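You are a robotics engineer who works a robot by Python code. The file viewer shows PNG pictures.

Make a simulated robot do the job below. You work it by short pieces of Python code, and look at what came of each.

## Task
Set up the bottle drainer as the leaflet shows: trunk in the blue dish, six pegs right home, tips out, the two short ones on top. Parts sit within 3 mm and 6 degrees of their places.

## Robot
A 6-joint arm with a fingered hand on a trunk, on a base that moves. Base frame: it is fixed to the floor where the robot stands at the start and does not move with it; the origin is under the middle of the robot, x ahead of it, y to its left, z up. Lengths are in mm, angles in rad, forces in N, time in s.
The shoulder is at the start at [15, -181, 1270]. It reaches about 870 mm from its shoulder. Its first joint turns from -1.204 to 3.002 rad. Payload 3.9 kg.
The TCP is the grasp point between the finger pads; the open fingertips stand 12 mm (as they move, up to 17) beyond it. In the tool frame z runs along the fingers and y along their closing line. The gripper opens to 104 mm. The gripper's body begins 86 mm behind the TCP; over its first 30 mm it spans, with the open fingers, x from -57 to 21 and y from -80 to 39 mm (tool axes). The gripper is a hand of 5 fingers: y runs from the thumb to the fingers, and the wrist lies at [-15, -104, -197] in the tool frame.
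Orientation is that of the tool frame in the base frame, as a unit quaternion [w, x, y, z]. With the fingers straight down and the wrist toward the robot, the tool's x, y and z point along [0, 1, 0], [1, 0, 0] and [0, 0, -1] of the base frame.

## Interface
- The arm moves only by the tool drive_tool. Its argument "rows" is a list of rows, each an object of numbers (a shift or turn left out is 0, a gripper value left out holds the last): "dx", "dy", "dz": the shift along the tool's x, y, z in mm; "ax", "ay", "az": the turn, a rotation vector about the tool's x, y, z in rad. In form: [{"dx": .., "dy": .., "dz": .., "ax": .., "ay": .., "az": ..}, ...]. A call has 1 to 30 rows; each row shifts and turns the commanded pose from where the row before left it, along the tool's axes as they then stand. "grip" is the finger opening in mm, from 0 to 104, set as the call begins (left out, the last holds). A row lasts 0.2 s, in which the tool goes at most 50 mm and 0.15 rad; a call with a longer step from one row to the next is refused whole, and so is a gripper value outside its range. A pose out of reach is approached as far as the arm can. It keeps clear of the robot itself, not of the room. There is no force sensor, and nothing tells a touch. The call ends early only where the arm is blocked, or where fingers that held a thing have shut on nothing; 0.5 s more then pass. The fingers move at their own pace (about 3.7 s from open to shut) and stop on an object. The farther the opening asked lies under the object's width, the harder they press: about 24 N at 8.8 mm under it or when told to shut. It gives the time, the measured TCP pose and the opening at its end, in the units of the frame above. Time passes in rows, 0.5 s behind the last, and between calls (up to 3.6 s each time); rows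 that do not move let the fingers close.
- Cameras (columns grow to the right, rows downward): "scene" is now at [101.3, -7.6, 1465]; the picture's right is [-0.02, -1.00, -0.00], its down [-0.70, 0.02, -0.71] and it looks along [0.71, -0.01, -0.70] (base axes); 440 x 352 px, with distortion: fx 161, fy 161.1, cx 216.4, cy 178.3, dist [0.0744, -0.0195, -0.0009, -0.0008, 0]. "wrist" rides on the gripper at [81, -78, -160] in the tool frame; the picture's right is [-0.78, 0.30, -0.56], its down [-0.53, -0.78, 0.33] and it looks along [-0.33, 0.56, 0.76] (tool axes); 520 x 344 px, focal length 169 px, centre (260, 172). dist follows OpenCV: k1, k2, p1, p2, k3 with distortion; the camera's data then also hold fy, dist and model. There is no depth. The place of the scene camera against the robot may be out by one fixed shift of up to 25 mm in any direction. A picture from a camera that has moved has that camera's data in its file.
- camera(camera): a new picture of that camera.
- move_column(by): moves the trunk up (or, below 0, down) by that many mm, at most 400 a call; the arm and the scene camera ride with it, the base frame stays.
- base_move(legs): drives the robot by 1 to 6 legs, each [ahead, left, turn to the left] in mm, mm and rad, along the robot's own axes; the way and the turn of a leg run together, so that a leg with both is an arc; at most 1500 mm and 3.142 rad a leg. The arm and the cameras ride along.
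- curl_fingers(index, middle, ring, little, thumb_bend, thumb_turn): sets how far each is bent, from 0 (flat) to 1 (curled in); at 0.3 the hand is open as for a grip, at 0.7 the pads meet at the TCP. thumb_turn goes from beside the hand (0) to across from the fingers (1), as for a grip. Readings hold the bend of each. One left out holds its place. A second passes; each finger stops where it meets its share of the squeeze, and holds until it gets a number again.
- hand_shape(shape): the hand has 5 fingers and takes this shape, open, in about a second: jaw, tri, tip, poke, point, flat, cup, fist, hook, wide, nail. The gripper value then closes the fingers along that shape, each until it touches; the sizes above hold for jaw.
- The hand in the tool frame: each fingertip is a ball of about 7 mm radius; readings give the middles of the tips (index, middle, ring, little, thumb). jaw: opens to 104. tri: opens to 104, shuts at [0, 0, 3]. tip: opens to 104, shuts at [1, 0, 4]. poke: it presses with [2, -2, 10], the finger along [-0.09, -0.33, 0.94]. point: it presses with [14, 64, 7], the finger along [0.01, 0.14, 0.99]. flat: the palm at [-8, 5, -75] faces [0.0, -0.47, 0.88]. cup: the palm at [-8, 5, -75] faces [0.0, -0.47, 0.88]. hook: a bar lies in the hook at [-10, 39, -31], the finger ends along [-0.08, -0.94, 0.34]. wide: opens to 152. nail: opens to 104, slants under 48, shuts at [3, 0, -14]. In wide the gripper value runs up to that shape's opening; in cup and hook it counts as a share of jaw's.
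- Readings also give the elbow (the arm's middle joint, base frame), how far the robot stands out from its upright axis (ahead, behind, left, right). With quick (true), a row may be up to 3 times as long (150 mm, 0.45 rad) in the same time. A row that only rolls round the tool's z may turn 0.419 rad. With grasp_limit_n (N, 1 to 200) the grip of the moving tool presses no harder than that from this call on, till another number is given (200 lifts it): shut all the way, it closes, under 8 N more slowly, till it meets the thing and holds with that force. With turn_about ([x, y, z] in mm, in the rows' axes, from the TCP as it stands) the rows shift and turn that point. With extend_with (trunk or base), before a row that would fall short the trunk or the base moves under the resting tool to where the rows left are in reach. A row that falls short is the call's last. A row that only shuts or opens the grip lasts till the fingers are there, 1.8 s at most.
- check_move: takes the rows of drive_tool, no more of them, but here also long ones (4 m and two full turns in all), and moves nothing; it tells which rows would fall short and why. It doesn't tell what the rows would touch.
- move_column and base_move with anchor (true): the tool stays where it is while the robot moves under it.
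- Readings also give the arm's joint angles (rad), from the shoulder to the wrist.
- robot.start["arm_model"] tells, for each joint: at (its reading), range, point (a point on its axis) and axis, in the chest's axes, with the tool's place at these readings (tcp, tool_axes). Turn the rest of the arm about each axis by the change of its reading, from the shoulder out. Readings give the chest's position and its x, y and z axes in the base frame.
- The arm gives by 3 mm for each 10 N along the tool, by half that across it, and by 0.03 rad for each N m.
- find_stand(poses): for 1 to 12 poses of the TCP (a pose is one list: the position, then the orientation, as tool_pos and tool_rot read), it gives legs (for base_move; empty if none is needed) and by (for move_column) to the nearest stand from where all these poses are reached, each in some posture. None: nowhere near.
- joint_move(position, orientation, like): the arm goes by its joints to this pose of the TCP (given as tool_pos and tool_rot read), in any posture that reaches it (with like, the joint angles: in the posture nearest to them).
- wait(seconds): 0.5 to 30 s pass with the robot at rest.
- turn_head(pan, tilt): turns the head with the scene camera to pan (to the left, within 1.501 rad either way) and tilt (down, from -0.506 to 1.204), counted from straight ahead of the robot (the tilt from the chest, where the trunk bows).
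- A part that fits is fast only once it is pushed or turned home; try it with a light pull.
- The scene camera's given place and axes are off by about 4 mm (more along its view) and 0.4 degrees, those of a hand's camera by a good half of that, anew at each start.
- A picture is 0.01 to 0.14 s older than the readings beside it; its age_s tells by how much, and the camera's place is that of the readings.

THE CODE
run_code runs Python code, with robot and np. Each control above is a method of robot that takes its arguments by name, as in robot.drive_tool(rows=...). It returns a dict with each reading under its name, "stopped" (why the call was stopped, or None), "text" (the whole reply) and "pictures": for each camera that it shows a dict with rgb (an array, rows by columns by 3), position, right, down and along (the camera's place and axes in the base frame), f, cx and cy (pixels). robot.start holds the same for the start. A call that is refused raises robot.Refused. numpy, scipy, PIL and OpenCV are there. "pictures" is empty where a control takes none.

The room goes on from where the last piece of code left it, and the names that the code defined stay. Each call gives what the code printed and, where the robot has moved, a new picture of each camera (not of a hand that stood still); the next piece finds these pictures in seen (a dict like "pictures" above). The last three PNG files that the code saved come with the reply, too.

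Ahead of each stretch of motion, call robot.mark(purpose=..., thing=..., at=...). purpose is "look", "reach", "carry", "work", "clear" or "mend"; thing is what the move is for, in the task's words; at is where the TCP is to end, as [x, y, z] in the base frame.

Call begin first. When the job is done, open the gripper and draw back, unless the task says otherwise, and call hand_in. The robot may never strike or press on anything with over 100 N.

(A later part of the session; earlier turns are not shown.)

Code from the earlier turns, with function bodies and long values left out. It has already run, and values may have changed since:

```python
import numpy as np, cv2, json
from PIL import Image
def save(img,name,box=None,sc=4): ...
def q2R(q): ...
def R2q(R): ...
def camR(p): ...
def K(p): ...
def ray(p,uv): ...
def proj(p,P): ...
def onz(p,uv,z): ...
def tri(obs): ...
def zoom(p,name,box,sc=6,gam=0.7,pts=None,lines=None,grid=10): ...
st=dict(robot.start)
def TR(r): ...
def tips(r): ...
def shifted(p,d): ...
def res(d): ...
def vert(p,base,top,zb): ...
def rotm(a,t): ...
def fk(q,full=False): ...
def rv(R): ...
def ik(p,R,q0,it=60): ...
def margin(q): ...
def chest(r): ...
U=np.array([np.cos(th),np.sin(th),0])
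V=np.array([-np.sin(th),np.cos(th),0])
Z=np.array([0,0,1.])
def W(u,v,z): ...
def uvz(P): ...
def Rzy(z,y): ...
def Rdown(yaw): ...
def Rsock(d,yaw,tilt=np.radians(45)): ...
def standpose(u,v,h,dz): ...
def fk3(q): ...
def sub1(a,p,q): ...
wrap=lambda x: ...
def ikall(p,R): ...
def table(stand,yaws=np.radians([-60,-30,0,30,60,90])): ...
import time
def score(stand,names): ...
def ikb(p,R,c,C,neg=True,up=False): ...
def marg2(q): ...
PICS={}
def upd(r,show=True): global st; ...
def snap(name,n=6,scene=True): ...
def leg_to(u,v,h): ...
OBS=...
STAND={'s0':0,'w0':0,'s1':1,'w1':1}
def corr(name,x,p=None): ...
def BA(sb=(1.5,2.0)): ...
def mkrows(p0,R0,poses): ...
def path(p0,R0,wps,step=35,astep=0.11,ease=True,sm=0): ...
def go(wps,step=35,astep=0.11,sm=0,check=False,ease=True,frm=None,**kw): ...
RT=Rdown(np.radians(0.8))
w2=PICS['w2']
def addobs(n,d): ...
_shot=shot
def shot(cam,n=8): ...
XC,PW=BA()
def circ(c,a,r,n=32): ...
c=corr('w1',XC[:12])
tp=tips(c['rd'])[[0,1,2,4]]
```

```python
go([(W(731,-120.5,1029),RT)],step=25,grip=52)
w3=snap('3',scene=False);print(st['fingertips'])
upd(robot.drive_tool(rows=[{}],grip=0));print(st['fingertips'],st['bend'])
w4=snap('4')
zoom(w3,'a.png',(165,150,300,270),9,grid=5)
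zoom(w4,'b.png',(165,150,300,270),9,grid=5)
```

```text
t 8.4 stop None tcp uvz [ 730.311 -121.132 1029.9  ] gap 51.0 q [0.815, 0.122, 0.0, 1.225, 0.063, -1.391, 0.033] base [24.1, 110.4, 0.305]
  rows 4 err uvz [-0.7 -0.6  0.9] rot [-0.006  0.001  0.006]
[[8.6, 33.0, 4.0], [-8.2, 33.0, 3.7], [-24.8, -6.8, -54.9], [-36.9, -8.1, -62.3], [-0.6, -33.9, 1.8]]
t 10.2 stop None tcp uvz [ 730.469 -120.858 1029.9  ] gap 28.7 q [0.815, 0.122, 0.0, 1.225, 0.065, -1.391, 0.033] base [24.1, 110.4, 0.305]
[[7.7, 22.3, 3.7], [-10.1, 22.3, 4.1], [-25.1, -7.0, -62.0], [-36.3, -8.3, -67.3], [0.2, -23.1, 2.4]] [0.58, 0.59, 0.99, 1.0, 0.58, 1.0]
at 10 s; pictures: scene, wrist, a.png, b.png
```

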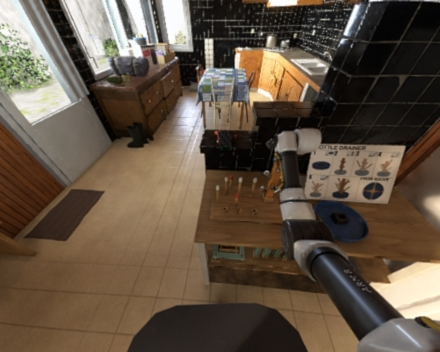

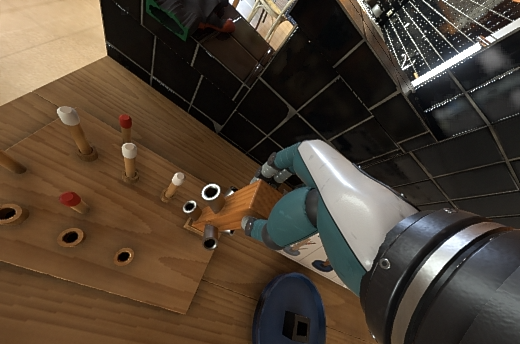

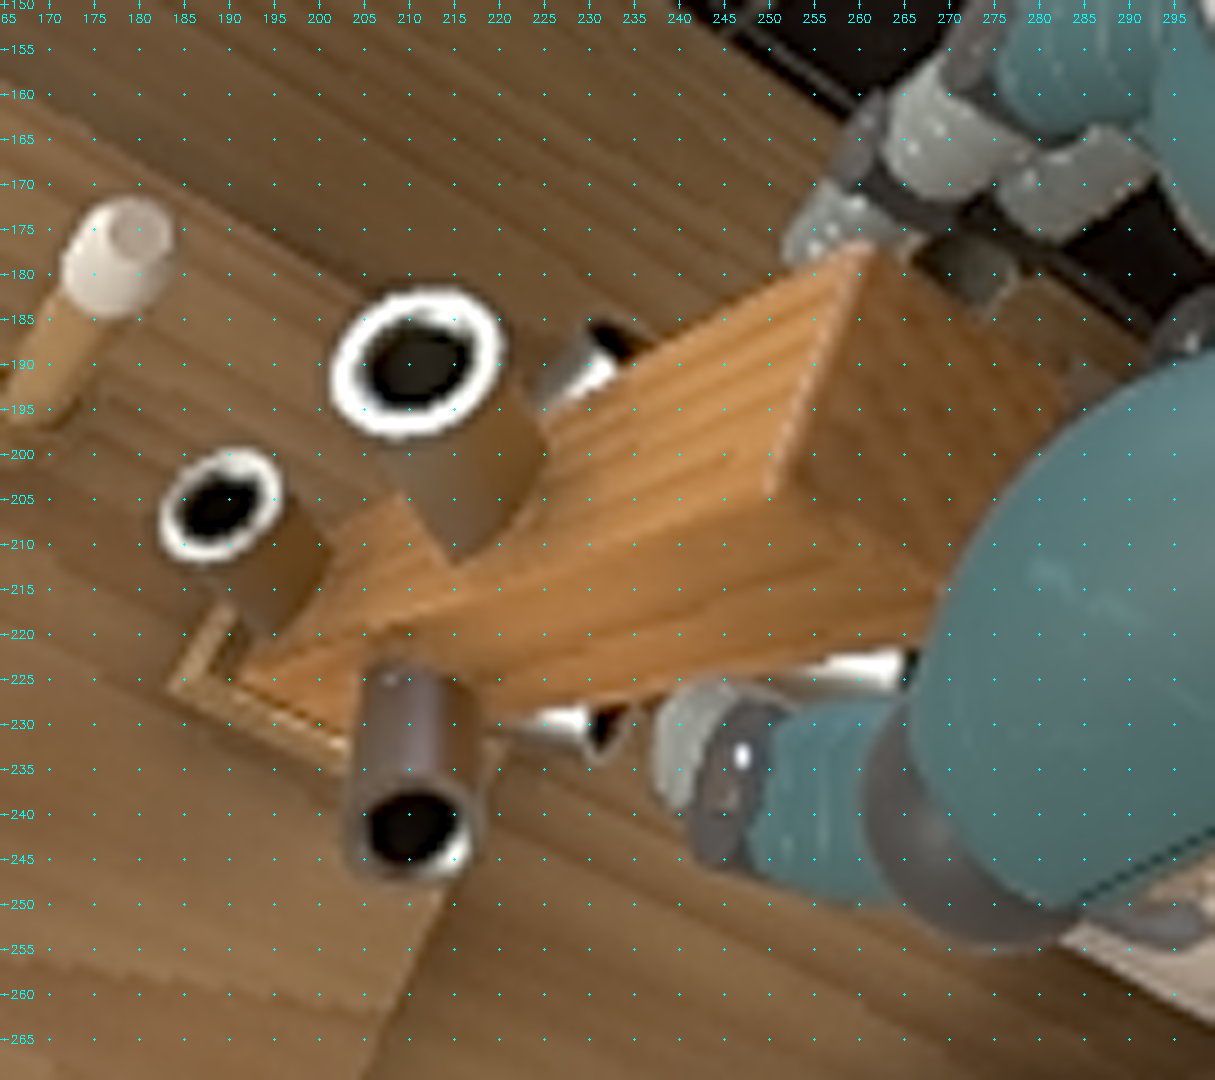

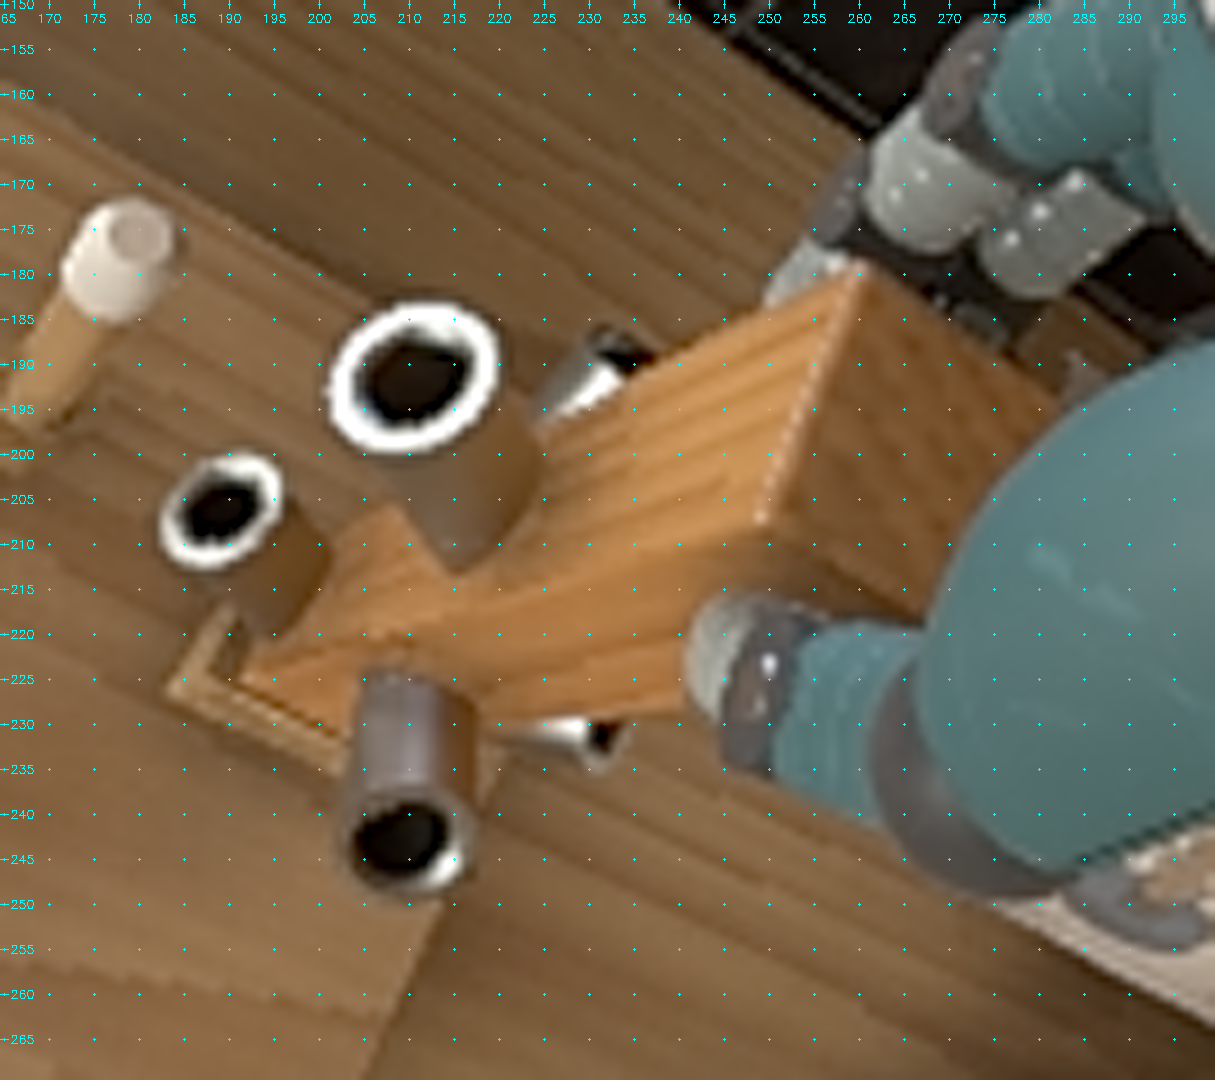

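```python
robot.mark(purpose='carry',thing='trunk',at=[float(x) for x in W(624,-434,1042)])
go([(W(730.5,-120.9,1085),RT)],step=20)
w5=snap('5',scene=False);print(st['fingertips'])
zoom(w5,'a.png',(165,150,300,270),9,grid=5)
```

```text
t 11.4 stop None tcp uvz [ 731.295 -120.312 1085.6  ] gap 28.5 q [0.901, 0.124, 0.0, 1.262, 0.061, -1.518, 0.038] base [24.0, 110.4, 0.305]
  rows 4 err uvz [0.8 0.6 0.6] rot [-0.002  0.006 -0.002]
[[7.7, 22.3, 3.7], [-10.1, 22.3, 4.1], [-25.4, -4.5, -65.3], [-36.6, -6.1, -69.0], [0.2, -23.1, 2.4]]
at 11 s; pictures: scene, wrist, a.png
```

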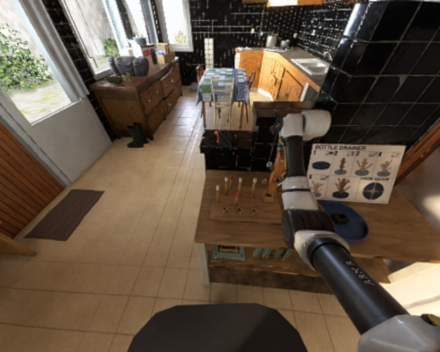

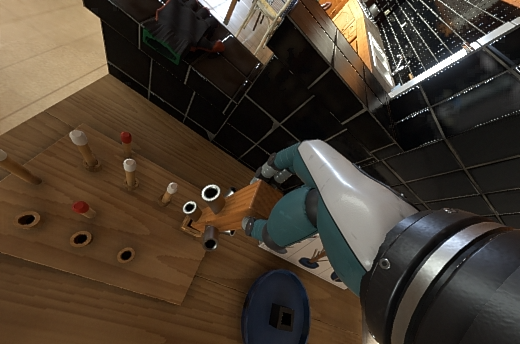

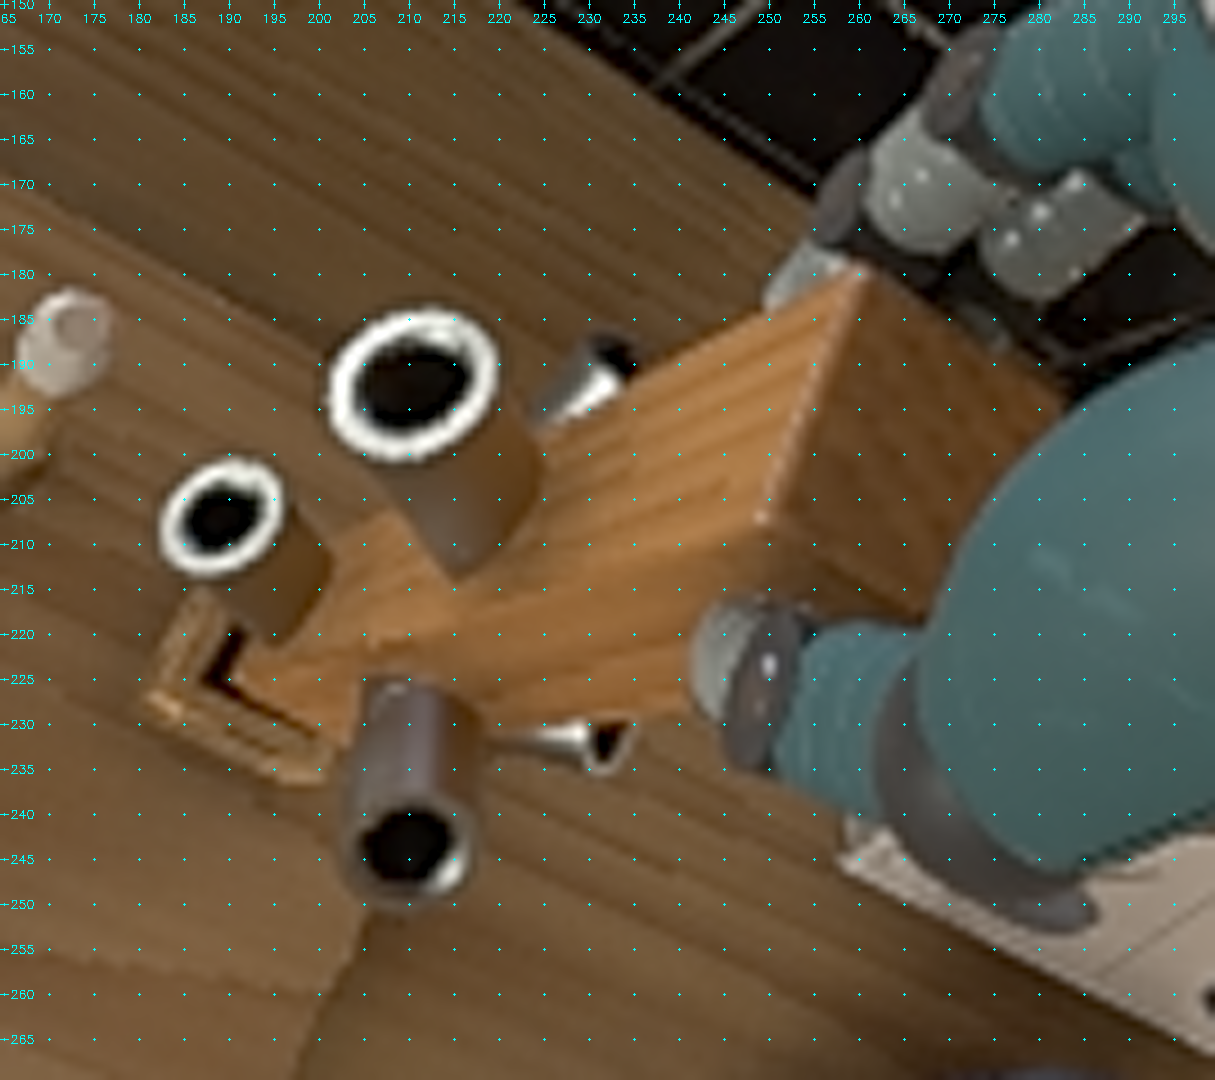

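```python
def vcam(p,R,x=None):
    # virtual wrist camera at tool pose
    w=corr('w2',XC[:12]); t0,R0=TR(w['rd']); q=dict(w); q['position']=p+R@(R0.T@(w['position']-t0)); q['right'],q['down'],q['along']=(R@R0.T@camR(w)).T; return q
RD=Rdown(np.radians(3))
for uv in [(660,-330),(655,-360),(645,-380)]:
    print(uv,proj(vcam(W(*uv,1092),RD),[PW[k] for k in ('boBL','boBR','boFR','boFL')]).round().tolist())
go([(W(725,-140,1094),RT),(W(660,-340,1094),RD)],check=True)
go([(W(725,-140,1094),RT),(W(660,-340,1094),RD)],step=30,sm=0.5)
w6=snap('6')
zoom(w6,'a.png',(165,170,285,300),9,grid=5,gam=0.6)
zoom(PICS['s6'],'b.png',(260,130,380,250),9,grid=10)
```

```text
(660, -330) [[221.0, 247.0], [238.0, 254.0], [232.0, 274.0], [213.0, 267.0]]
(655, -360) [[211.0, 239.0], [229.0, 247.0], [222.0, 266.0], [203.0, 259.0]]
(645, -380) [[206.0, 231.0], [225.0, 239.0], [217.0, 258.0], [197.0, 250.0]]
8 every row is in reach
fingertips at the last pose, as now bent (base frame): [[734.0, -188.0, 1089.0], [738.0, -205.0, 1089.0], [716.0, -227.0, 1158.0], [718.0, -239.0, 1163.0], [692.0, -207.0, 1090.0]]
t 13.8 stop None tcp uvz [ 661.459 -338.673 1093.6  ] gap 28.5 q [0.73, 0.702, 0.0, 1.379, 0.667, -1.501, -0.07] base [24.1, 110.4, 0.305]
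  rows 9 err uvz [ 1.5  1.3 -0.4] rot [ 0.007  0.004 -0.008]
at 14 s; pictures: scene, wrist, a.png, b.png
```

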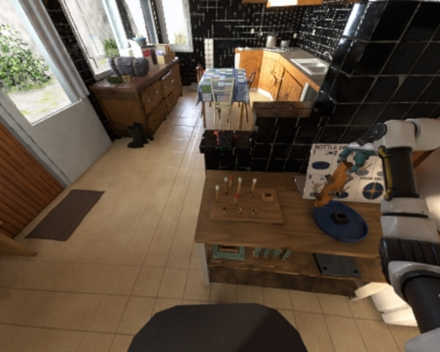

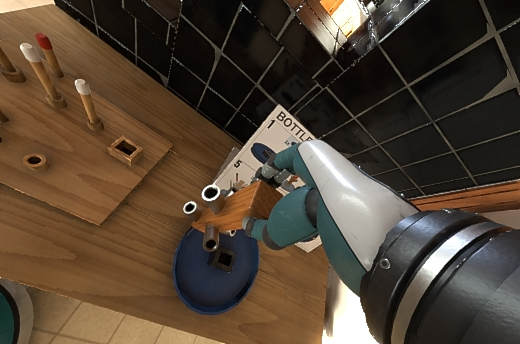

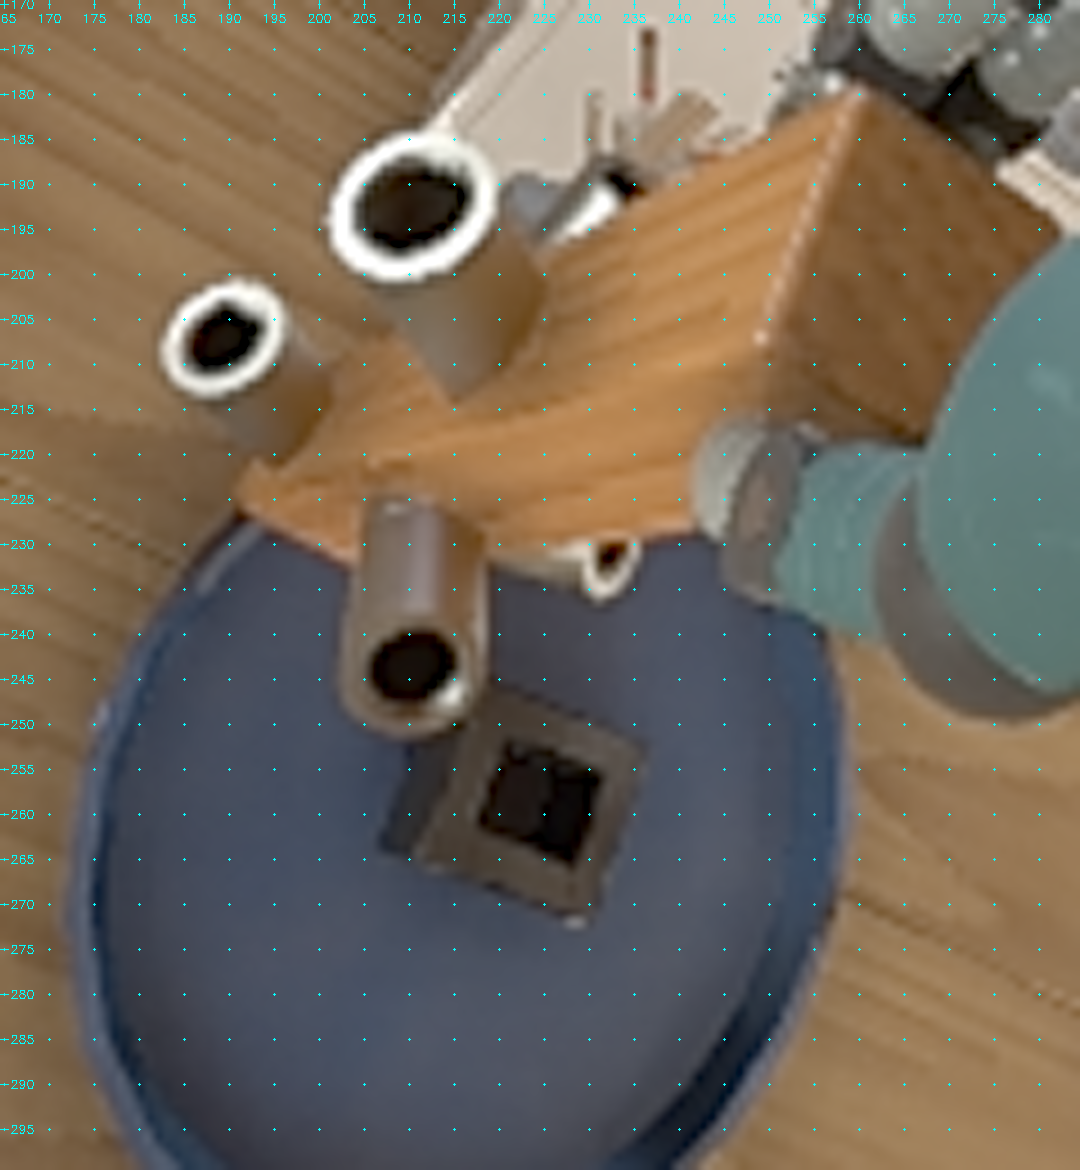

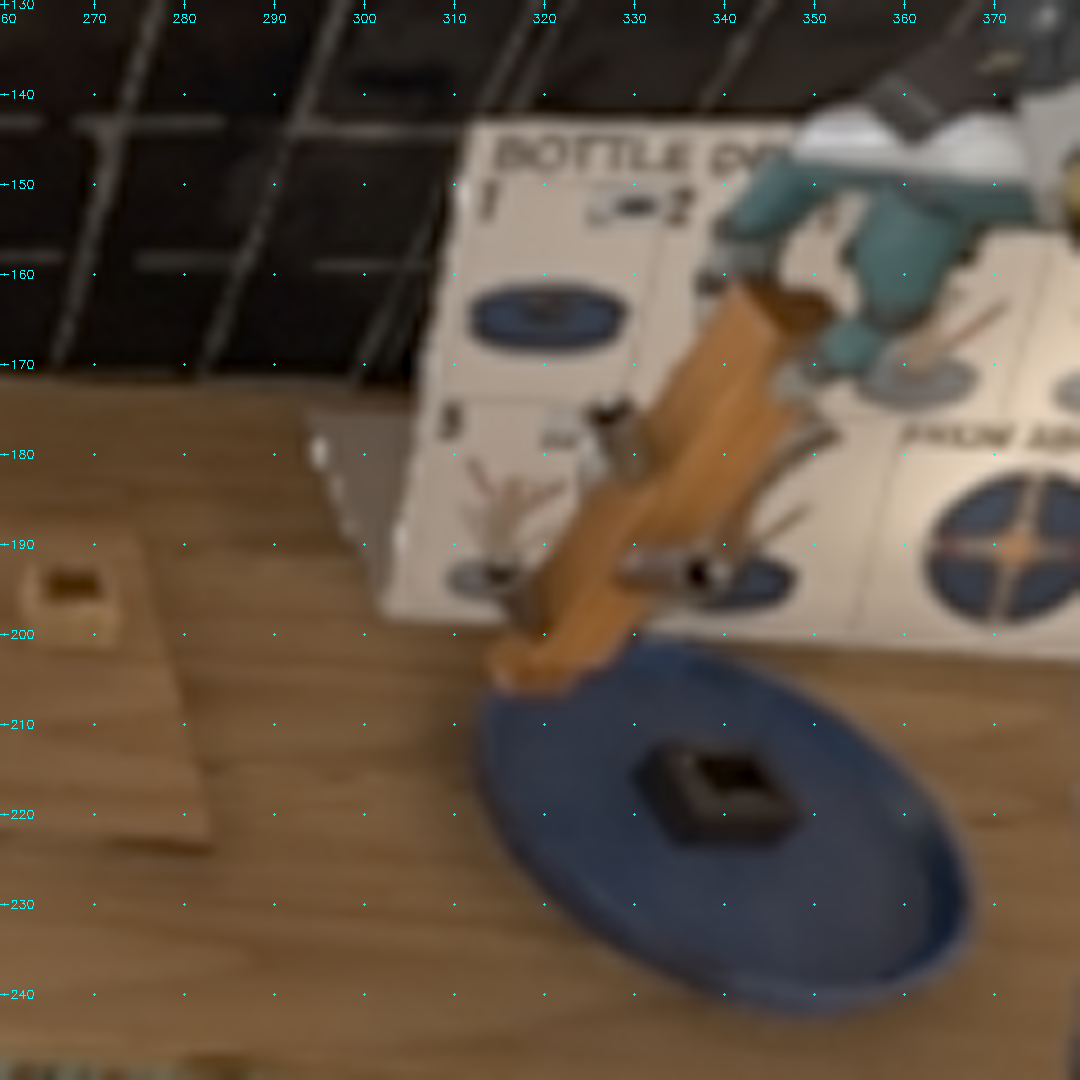

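```python
from scipy.ndimage import map_coordinates, spline_filter
B3=np.stack([U,V,Z],1)
def fproj(c,P):
    x=(P-c['position'])@camR(c); n=x[:,:2]/np.maximum(x[:,2:],1)
    if 'dist' in c:
        k1,k2,p1,p2,k3=c['dist'];r2=(n**2).sum(1);a,b=n.T;f=1+k1*r2+k2*r2*r2
        n=np.stack([a*f+2*p1*a*b+p2*(r2+2*a*a),b*f+p1*(r2+2*b*b)+2*p2*a*b],1)
    return n*[c['f'],c.get('fy',c['f'])]+[c['cx'],c['cy']]
def seg(a,b,n,m=0.12):
    t=np.linspace(m,1-m,n)[:,None];d=b-a;return a+t*d,np.tile(d/np.linalg.norm(d),(n,1))
def cr3(a,b): return np.array([a[1]*b[2]-a[2]*b[1],a[2]*b[0]-a[0]*b[2],a[0]*b[1]-a[1]*b[0]])
def unit(a): return a/np.linalg.norm(a)
def arc(c,a,r,eye,n,t0=0,t1=2*np.pi):
    # angle 0 faces the eye
    e1=eye-c;e1=unit(e1-a*(a@e1));e2=cr3(a,e1);t=t0+(np.arange(n)+.5)/n*(t1-t0);C,S=np.cos(t)[:,None],np.sin(t)[:,None]
    return c+r*(C*e1+S*e2),-S*e1+C*e2
def sil(a,b,r,eye,n,m=0.05):
    ax=unit(b-a);e=eye-a;e=e-ax*(ax@e);d=np.linalg.norm(e);e/=d;s=cr3(ax,e);k=min(r/d,.99);o=[]
    for sg in (1,-1):
        off=r*(k*e+sg*np.sqrt(1-k*k)*s);o.append(seg(a+off,b+off,n,m))
    return np.vstack([o[0][0],o[1][0]]),np.vstack([o[0][1],o[1][1]])
def handmask(name):
    p=PICS[name]
    if 'mask' in p: return p['mask']
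    m=np.zeros(p['rgb'].shape[:2],np.uint8)
    if name[0]=='w':
        cv2.fillPoly(m,[np.array([(272,146),(300,137),(325,137),(420,205),(520,203),(520,344),(358,344),(355,295),(320,262),(316,240),(280,258),(258,252),(258,222),(275,192),(290,186),(272,180),(261,165)])],1)
        t=fproj(p,tips(p['rd']))
        for i,b,r in((0,(275,160),8),(1,(285,168),8),(2,(295,175),8),(4,(272,238),11)):
            cv2.line(m,tuple(int(round(x)) for x in t[i]),b,1,2*r)
        cv2.circle(m,(int(t[4][0]+8),int(t[4][1]+3)),14,1,-1)
    p['mask']=m;return m
def occl(eye,P,caps):
    o=np.zeros(len(P),bool);d=P-eye;L=np.linalg.norm(d,axis=1);d=d/L[:,None]
    for a,b,r in caps:
        n=max(2,int(np.linalg.norm(b-a)/4)+1);Q=a+np.linspace(0,1,n)[:,None]*(b-a)-eye
        t=d@Q.T;h2=(Q**2).sum(1)[None]-t*t
        o|=((h2<r*r)&(t<L[:,None])).any(1)
    return o
def measure(name,c,P,T,rng=2.0,thr=5):
    p=PICS[name]
    if 'spl' not in p: p['spl']=[spline_filter(cv2.GaussianBlur(p['f32'][...,k].astype(np.float64),(0,0),0.5)) for k in range(3)]
    x=fproj(c,P);t=fproj(c,P+T*0.5)-x;t/=np.linalg.norm(t,axis=1,keepdims=True)+1e-9;n=np.stack([-t[:,1],t[:,0]],1)
    s=np.arange(-rng-.375,rng+.38,.25)
    G=x[:,None,None]+s[None,:,None,None]*n[:,None,None]+np.array([-.7,0,.7])[None,None,:,None]*t[:,None,None]
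    I=np.stack([map_coordinates(sp,[G[...,1],G[...,0]],order=3,prefilter=False,mode='nearest').mean(2) for sp in p['spl']],-1)
    g=np.linalg.norm(np.diff(I,axis=1),axis=2)*4;sm=(s[1:]+s[:-1])/2
    pk=(g[:,1:-1]>=g[:,:-2])&(g[:,1:-1]>=g[:,2:]);sc=pk*g[:,1:-1]*np.exp(-.5*(sm[1:-1]/(0.7*rng))**2)
    i=sc.argmax(1)+1;ar=np.arange(len(P));a,b,cc=g[ar,i-1],g[ar,i],g[ar,i+1]
    off=sm[i]+.125*(a-cc)/np.minimum(a-2*b+cc,-1e-9)
    H,Wd=p['rgb'].shape[:2];ok=(sc.max(1)>0)&(b>thr)&(x[:,0]>4)&(x[:,0]<Wd-5)&(x[:,1]>4)&(x[:,1]<H-5)&((P-c['position'])@c['along']>20)
    xi=np.clip(np.round(x).astype(int),0,[Wd-1,H-1]);ok&=handmask(name)[xi[:,1],xi[:,0]]==0
    off=np.where(ok,off,0)
    return x+off[:,None]*n,n,ok*np.clip(b/25,0.3,1)
PAR={'wm':XC[:6].copy(),'sm':XC[6:12].copy(),'st0':np.zeros(3),'st1':np.zeros(3)}
PRI={'wm':(np.zeros(6),np.array([2,2,3,4,4,4.])),'sm':(np.zeros(6),np.array([14,14,14,7,7,7.]))}
def setp(k,v,s=None):
    PAR[k]=np.array(v,float)
    if s is not None: PRI[k]=(np.array(v,float),np.array(s,float)*np.ones(len(v)))
def reg(name,stand):
    STAND[name]=stand
    if 'n'+name not in PAR: setp('n'+name,np.zeros(6),[.3,.3,.3,1.2,1.2,1.2])
    if 'st%d'%stand not in PRI: setp('st%d'%stand,np.zeros(3),[1.5,1.5,2] if stand!=1 else [.01,.01,.01])
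def cam(name,A=None):
    A=PAR if A is None else A
    q=corr(name,np.r_[A['wm'],A['sm']]);R=camR(q);pos=q['position'];rd=q['rd']
    e=A['n'+name];piv=np.array(rd['tool_pos']) if name[0]=='w' else pos;dR=cv2.Rodrigues(e[3:]*1e-3)[0];pos=piv+dR@(pos-piv)+e[:3];R=dR@R
    e=A['st%d'%STAND[name]];b=np.r_[rd['robot x, y, heading'][:2],0];Rz=cv2.Rodrigues(Z*e[2]*1e-3)[0];pos=b+Rz@(pos-b)+[e[0],e[1],0];R=Rz@R
    q['position']=pos;q['right'],q['down'],q['along']=R.T;return q
def fit(pics,free,feat,rngs=(2.5,1.5,1.2),extra=None,rep=True,sig=0.3):
    # feat(A,name,eye)-> list of (label,P,T,occluders)
    sl={};n=0
    for k in free: sl[k]=slice(n,n+len(PAR[k]));n+=len(PAR[k])
    def un(x):
        A=dict(PAR);A.update({k:x[s] for k,s in sl.items()});return A
    x=np.concatenate([PAR[k] for k in free])
    class Rec(dict):
        def __getitem__(s,k): s.used.add(k);return dict.__getitem__(s,k)
    for rng in rngs:
        M={};dep={}
        for nm in pics:
            A=Rec(un(x));A.used=set();c=cam(nm,A);F=feat(A,nm,c['position']);dep[nm]=A.used
            P=np.vstack([f[1] for f in F]);T=np.vstack([f[2] for f in F]);m,nn,w=measure(nm,c,P,T,rng)
            w=w*~np.concatenate([occl(c['position'],f[1],f[3]) for f in F]);M[nm]=(m,nn,w,np.concatenate([[f[0]]*len(f[1]) for f in F]))
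        def rp(A,nm):
            c=cam(nm,A);P=np.vstack([f[1] for f in feat(A,nm,c['position'])]);m,nn,w,_=M[nm];k=w>0
            return ((fproj(c,P[k])-m[k])*nn[k]).sum(1)*w[k]/sig
        def pr(A): return np.concatenate([(A[k]-PRI[k][0])/PRI[k][1] for k in free if k in PRI]+([np.atleast_1d(extra(A))] if extra else [])+[np.zeros(1)])
        for it in range(3):
            A=un(x);r=[rp(A,nm) for nm in pics]+[pr(A)];o=np.cumsum([0]+[len(a) for a in r])
            if it==0:
                J=np.zeros((o[-1],n))
                for k in free:
                    for j in range(sl[k].start,sl[k].stop):
                        y=x.copy();y[j]+=0.02;Ay=un(y)
                        for i,nm in enumerate(pics):
                            if k in dep[nm]: J[o[i]:o[i+1],j]=(rp(Ay,nm)-r[i])/0.02
                        J[o[-2]:,j]=(pr(Ay)-r[-1])/0.02
            rr=np.concatenate(r);wt=1/(1+(rr/1.5)**2);wt[o[-2]:]=1
            Hs=J.T@(J*wt[:,None])+1e-4*np.eye(n);x=x-np.linalg.solve(Hs,J.T@(wt*rr))
    PAR.update({k:x[s].copy() for k,s in sl.items()});sd=np.sqrt(np.diag(np.linalg.inv(Hs)))
    if rep:
        print(' '.join('%s:%d/%.2f'%(nm,len(a),np.median(np.abs(a))*1.48*sig if len(a) else 0) for nm,a in zip(pics,r)))
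        for k in free:
            if rep==2 or k[:2] not in('nw','ns'): print(k,PAR[k].round(2),'+-',sd[sl[k]].round(2))
    return M
def over(nm,feat,fn,box,sc=9,M=None,gam=0.65):
    c=cam(nm);zoom(c,fn,box,sc,gam=gam,grid=0);im=np.array(Image.open(fn));F=feat(PAR,nm,c['position'])
    P=np.vstack([f[1] for f in F]);ok=M[nm][2]>0 if M else np.ones(len(P),bool)
    for (u,v),k in zip(fproj(c,P),ok):
        if k and abs(u)<2000 and abs(v)<2000: cv2.circle(im,(int(round((u-box[0]+.5)*sc-.5)),int(round((v-box[1]+.5)*sc-.5))),2 if sc>4 else 1,(0,255,0),-1)
    Image.fromarray(im).save(fn)
for n in ['w0','s0']: reg(n,0)
for n in ['w1','s1','w2','s2','w3','w4','w5','w6','s6']: reg(n,1)
Wv=lambda a:B3@np.array(a,float)
setp('dish',[624.1,-434.6,834,3.],[20,20,20,5])
setp('dishd',[22,25,11,15,1,108,-25],[3,3,3,3,2,10,15])
setp('board',[583.3,-181,792,0.8,240,365],[10,10,10,3,10,10])
setp('tab',[786,971,255,1.,-860],[10,30,30,3,60])
setp('col',[630.3,37.5,816,74.3,8.5],[5,5,5,3,3])
setp('leaf',[760,-321,787,974,-341,1015,755,-735],[20,20,20,30,30,30,30,30])
PEGS=['L1','L2','L3','L4','S1','S2']
for k in PEGS: setp(k,list(uvz(PW[k])[:2])+[0,0],[10,10]+([25,25] if k in('L2','L3','L4') else [1,1]))
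setp('peg',[7,8.5,137,98,22,4,5.5],[2,2,10,10,5,2,2])  # shaft r, cap r, long, short, cap length, dome height, top r
setp('TA',[730,-120.3,1053.5,0,0,14],[10,10,10,30,30,60])
setp('TB',[660.5,-339,1117.5,0,0,50],[10,10,10,30,30,60])
setp('trd',[16.3,228,44,61,117,172,45,12,7.5,2],[2,10,3,5,5,5,8,2,2,2]) # half, shoulder depth, mouth offset, depths top/mid/low, tilt, r out, r in, chamfer depth
def pegcaps(A,name):
    o={}
    for k in PEGS:
        if k in GONE.get(name,GONE_NOW): continue
        L=A['peg'][2 if k[0]=='L' else 3];a=unit(Wv([A[k][2]*1e-3,A[k][3]*1e-3,1]));top=Wv([A[k][0],A[k][1],A['board'][2]+L]);o[k]=(top,a,L)
    return o
GONE={n:() for n in PICS};GONE_NOW=()
def pegfeat(A,k,top,a,L,eye,oc,lo=0,ns=10):
    rs,rc,_,_,cl,dh,rt=A['peg'];F=[]
    F.append((k+'sh',)+sil(top-a*(L-lo-3),top-a*(cl+18),rs,eye,ns)+(oc,))
    F.append((k+'cap',)+sil(top-a*cl,top-a*dh,rc,eye,3,0.15)+(oc,))
    F.append((k+'capb',)+arc(top-a*cl,a,rc,eye,6,-1.3,1.3)+(oc,))
    F.append((k+'top',)+arc(top,a,rt,eye,3,np.pi-.6,np.pi+.6)+(oc,))
    if lo==0: F.append((k+'end',)+arc(top-a*L,a,rs-0.3,eye,5,-1.1,1.1)+(oc,))
    return F
SOCK={'topL':(1,1,3),'topR':(1,-1,3),'midF':(0,1,4),'midN':(0,-1,4),'lowL':(1,1,5),'lowR':(1,-1,5)}
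def tpose(A,key): return Wv(A[key][:3]),B3@cv2.Rodrigues(A[key][3:]*1e-3)[0]
def socks(A,key):
    t,R=tpose(A,key);d=A['trd'];o={};s,c=np.sin(np.radians(d[6])),np.cos(np.radians(d[6]))
    for k,(i,sg,j) in SOCK.items(): o[k]=(t+R[:,i]*sg*d[2]-R[:,2]*d[j],R[:,i]*sg*s+R[:,2]*c)
    return o
def trunkcaps(A,key):
    t,R=tpose(A,key);d=A['trd'];o={'T':(t,t-R[:,2]*d[1],25)}
    for k,(m,a) in socks(A,key).items(): o[k]=(m-a*3,m-a*36,15)
    return o
def trunkfeat(A,key,eye,more=[],filled=()):
    t,R=tpose(A,key);d=A['trd'];h=d[0];F=[];e=R.T@(eye-t);tc=trunkcaps(PAR,key);sc=[v for k,v in tc.items() if k!='T']+more
    e0=tpose(PAR,key)[1].T@(eye-tpose(PAR,key)[0])
    X=lambda a,b,c:t+R@np.array([a,b,c]);hid=[(eye,eye+1,1e4)]
    for sx in(1,-1):
        for sy in(1,-1):
            v1,v2=e0[0]*sx>h,e0[1]*sy>h
            F.append(('Tv',)+seg(X(sx*h,sy*h,0),X(sx*h,sy*h,-d[1]),24,0.03)+(sc if v1!=v2 else hid,))
        for i in(0,1):
            p=(lambda a,z:X(sx*h,a,z)) if i==0 else (lambda a,z:X(a,sx*h,z));vis=e0[i]*sx>h
            F.append(('Tt',)+seg(p(-h,0),p(h,0),6)+(more if not vis or e0[2]<0 else hid,))
            F.append(('Tb',)+seg(p(-h,-d[1]),p(h,-d[1]),6)+(sc if vis else hid,))
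    for k,(m,a) in socks(A,key).items():
        oc=[v for kk,v in tc.items() if kk!=k]+more;ca=a@unit(eye-m)
        F.append((k+'o',)+arc(m,a,d[7],eye,10,np.pi/2,1.5*np.pi)+(oc if ca>0.1 else hid,))
        F.append((k+'o',)+arc(m,a,d[7],eye,10,-np.pi/2,.5*np.pi)+(oc if ca>0.45 or ca<0 else hid,))
        F.append((k+'i',)+arc(m-a*d[9],a,d[8],eye,14)+(oc if ca>0.55 and k not in filled else hid,))
        F.append((k+'s',)+sil(m,m-a*22,d[7],eye,4,0.15)+([v for kk,v in tc.items() if kk!=k]+more if ca<0.93 else hid,))
    return F
def dishfeat(A,eye,oc,key='dish'):
    c=Wv(A[key][:3]);R=B3@rotm(Z,np.radians(A[key][3]));bu,bv,hu,hv,ch,rr,rz=A['dishd'];F=[]
    for lab,a,b,z in(('boss',bu,bv,0),('hole',hu,hv,-ch)):
        C=[c+R@np.array([sx*a,sy*b,z]) for sx,sy in((1,1),(1,-1),(-1,-1),(-1,1))]
        for i in range(4): F.append((lab,)+seg(C[i],C[(i+1)%4],7,0.15)+(oc,))
    F.append(('rim',)+arc(c+Z*rz,Z,rr,eye,40,np.pi/2,1.5*np.pi)+(oc,))
    return F
TKEY={'w0':'TA','w1':'TA','w2':'TA','w3':'TA','s0':'TA','s1':'TA','w6':'TB','s6':'TB'}
def staticfeat(A,name,eye,oc):
    F=[];u,v,z,yw,du,dv=A['board'];R=B3@rotm(Z,np.radians(yw));o=Wv([u,v,z]);hid=[(eye,eye+1,1e4)];e=uvz(eye)
    F.append(('bL',)+seg(o+R[:,1]*dv,o+R[:,1]*dv+R[:,0]*du,15)+(oc if e[1]<170 else hid,));F.append(('bB',)+seg(o+R[:,0]*du,o+R[:,1]*dv+R[:,0]*du,15)+(oc,))
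    for i in(-1,0,1): F.append(('col',)+arc(Wv(A['col'][:3])+R[:,1]*i*A['col'][3],Z,A['col'][4],eye,14)+(oc if unit(eye-Wv(PAR['col'][:3]))[2]>0.72 else hid,))
    z,ub,vl,yw,vr=A['tab'];R=B3@rotm(Z,np.radians(yw));o=Wv([ub,vl,z])
    F.append(('tB',)+seg(o,o-R[:,1]*520,30,0.03)+(oc,));F.append(('tL',)+seg(o,o-R[:,0]*500,20,0.03)+(oc,))
    l=A['leaf'];BL,TL,BR=Wv(l[:3]),Wv(l[3:6]),Wv([l[6],l[7],l[2]]);TRr=TL+BR-BL
    for a,b in((BL,TL),(BL,BR),(TL,TRr),(BR,TRr)): F.append(('leaf',)+seg(a,b,14,0.05)+(oc+[(Wv(PAR['dish'][:3])-Z*30,Wv(PAR['dish'][:3])-Z*31,100)],))
    return F
def worldfeat(A,name,eye):
    pc={k:(t,t-a*L,13) for k,(t,a,L) in pegcaps(PAR,name).items()};key=TKEY[name];tc=list(trunkcaps(PAR,key).values());F=[]
    for k,(t,a,L) in pegcaps(A,name).items(): F+=pegfeat(A,k,t,a,L,eye,tc+[v for kk,v in pc.items() if kk!=k],lo=45 if k in('L2','L3','L4') else 0)
    F+=trunkfeat(A,key,eye,list(pc.values()))+dishfeat(A,eye,tc)+staticfeat(A,name,eye,tc+list(pc.values()))
    return F
t0=time.time()
pics=['w0','w1','w2','w3','w6']
geo=['dish','dishd','board','tab','col','leaf','peg','TA','TB','trd']+PEGS
M=fit(pics,geo,worldfeat,rngs=(3,2),rep=False)
M=fit(pics,geo+['wm','st0']+['n'+p for p in pics],worldfeat,rngs=(2,1.5,1.2),rep=2)
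print(time.time()-t0)
over('w6',worldfeat,'a.png',(165,170,285,300),9,M)
over('w2',worldfeat,'b.png',(0,60,320,344),4,M)
over('w1',worldfeat,'c.png',(50,20,250,170),7,M)
```

```text
w0:205/0.35 w1:535/0.23 w2:579/0.23 w3:506/0.22 w6:431/0.23
dish [ 623.88 -435.73  835.76    3.4 ] +- [1.67 1.57 2.11 0.44]
dishd [ 22.25  25.57  11.7   15.65  -0.3  102.41 -13.02] +- [0.18 0.17 0.09 0.13 0.26 0.34 0.49]
board [ 582.17 -179.76  794.97    0.56  238.89  366.25] +- [7.09 7.09 2.08 0.09 7.08 7.09]
tab [ 780.09  971.73  255.23    0.73 -860.  ] +- [ 2.24  1.94  1.9   0.09 51.45]
col [630.16  38.8  815.02  74.88   7.6 ] +- [1.69 1.61 2.05 0.14 0.05]
leaf [ 760.78 -320.55  785.77  948.56 -331.27 1029.93  764.97 -747.98] +- [1.71 1.6  2.25 2.57 1.67 2.29 1.83 1.96]
peg [  6.88   8.19 132.41  92.55  20.97   4.     5.83] +- [0.03 0.05 0.49 0.49 0.37 2.   0.26]
TA [ 731.58 -119.36 1053.21   -3.11   -1.96    7.32] +- [1.62 1.55 2.05 1.17 1.57 1.8 ]
TB [ 656.95 -338.48 1117.75    6.08  -13.01   35.22] +- [1.64 1.55 2.12 1.63 1.83 2.19]
trd [ 17.16 226.82  45.09  61.22 115.99 172.1   39.85  11.11   7.22   1.26] +- [0.05 0.67 0.09 0.33 0.37 0.47 0.38 0.04 0.05 0.12]
L1 [683.31 156.15   0.54   0.01] +- [1.72 1.67 0.93 0.94]
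L2 [749.74 114.99   6.06   2.18] +- [1.7  1.64 7.15 9.85]
L3 [750.94  40.47  20.54  17.56] +- [1.67 1.6  5.7  5.69]
L4 [751.66 -34.7   16.37   8.22] +- [1.65 1.58 4.41 3.22]
S1 [805.28  87.58   0.46  -0.32] +- [1.7  1.64 0.97 0.97]
S2 [670.    57.2    0.3   -0.03] +- [1.69 1.61 0.93 0.97]
wm [-0.92  0.12 -1.95  1.34  1.91 -0.86] +- [1.59 1.54 2.12 1.12 1.09 1.16]
st0 [1.82 0.04 0.69] +- [0.85 0.97 1.21]
nw0 [ 0.07  0.   -0.09  0.56  1.33 -0.24] +- [0.3  0.3  0.28 0.93 0.89 1.04]
nw1 [-0.16 -0.29 -0.38 -0.14  0.98  1.22] +- [0.25 0.25 0.22 0.67 0.74 0.7 ]
nw2 [-0.17  0.18 -0.22 -0.71 -0.07 -0.17] +- [0.22 0.21 0.2  0.67 0.73 0.63]
nw3 [ 0.49 -0.01  0.58 -1.19 -1.74 -0.12] +- [0.21 0.21 0.2  0.64 0.7  0.62]
nw6 [-0.22  0.1   0.11  1.58 -0.77 -0.64] +- [0.24 0.24 0.22 0.7  0.76 0.64]
10.608604431152344
at 14 s; pictures: a.png, b.png, c.png
```

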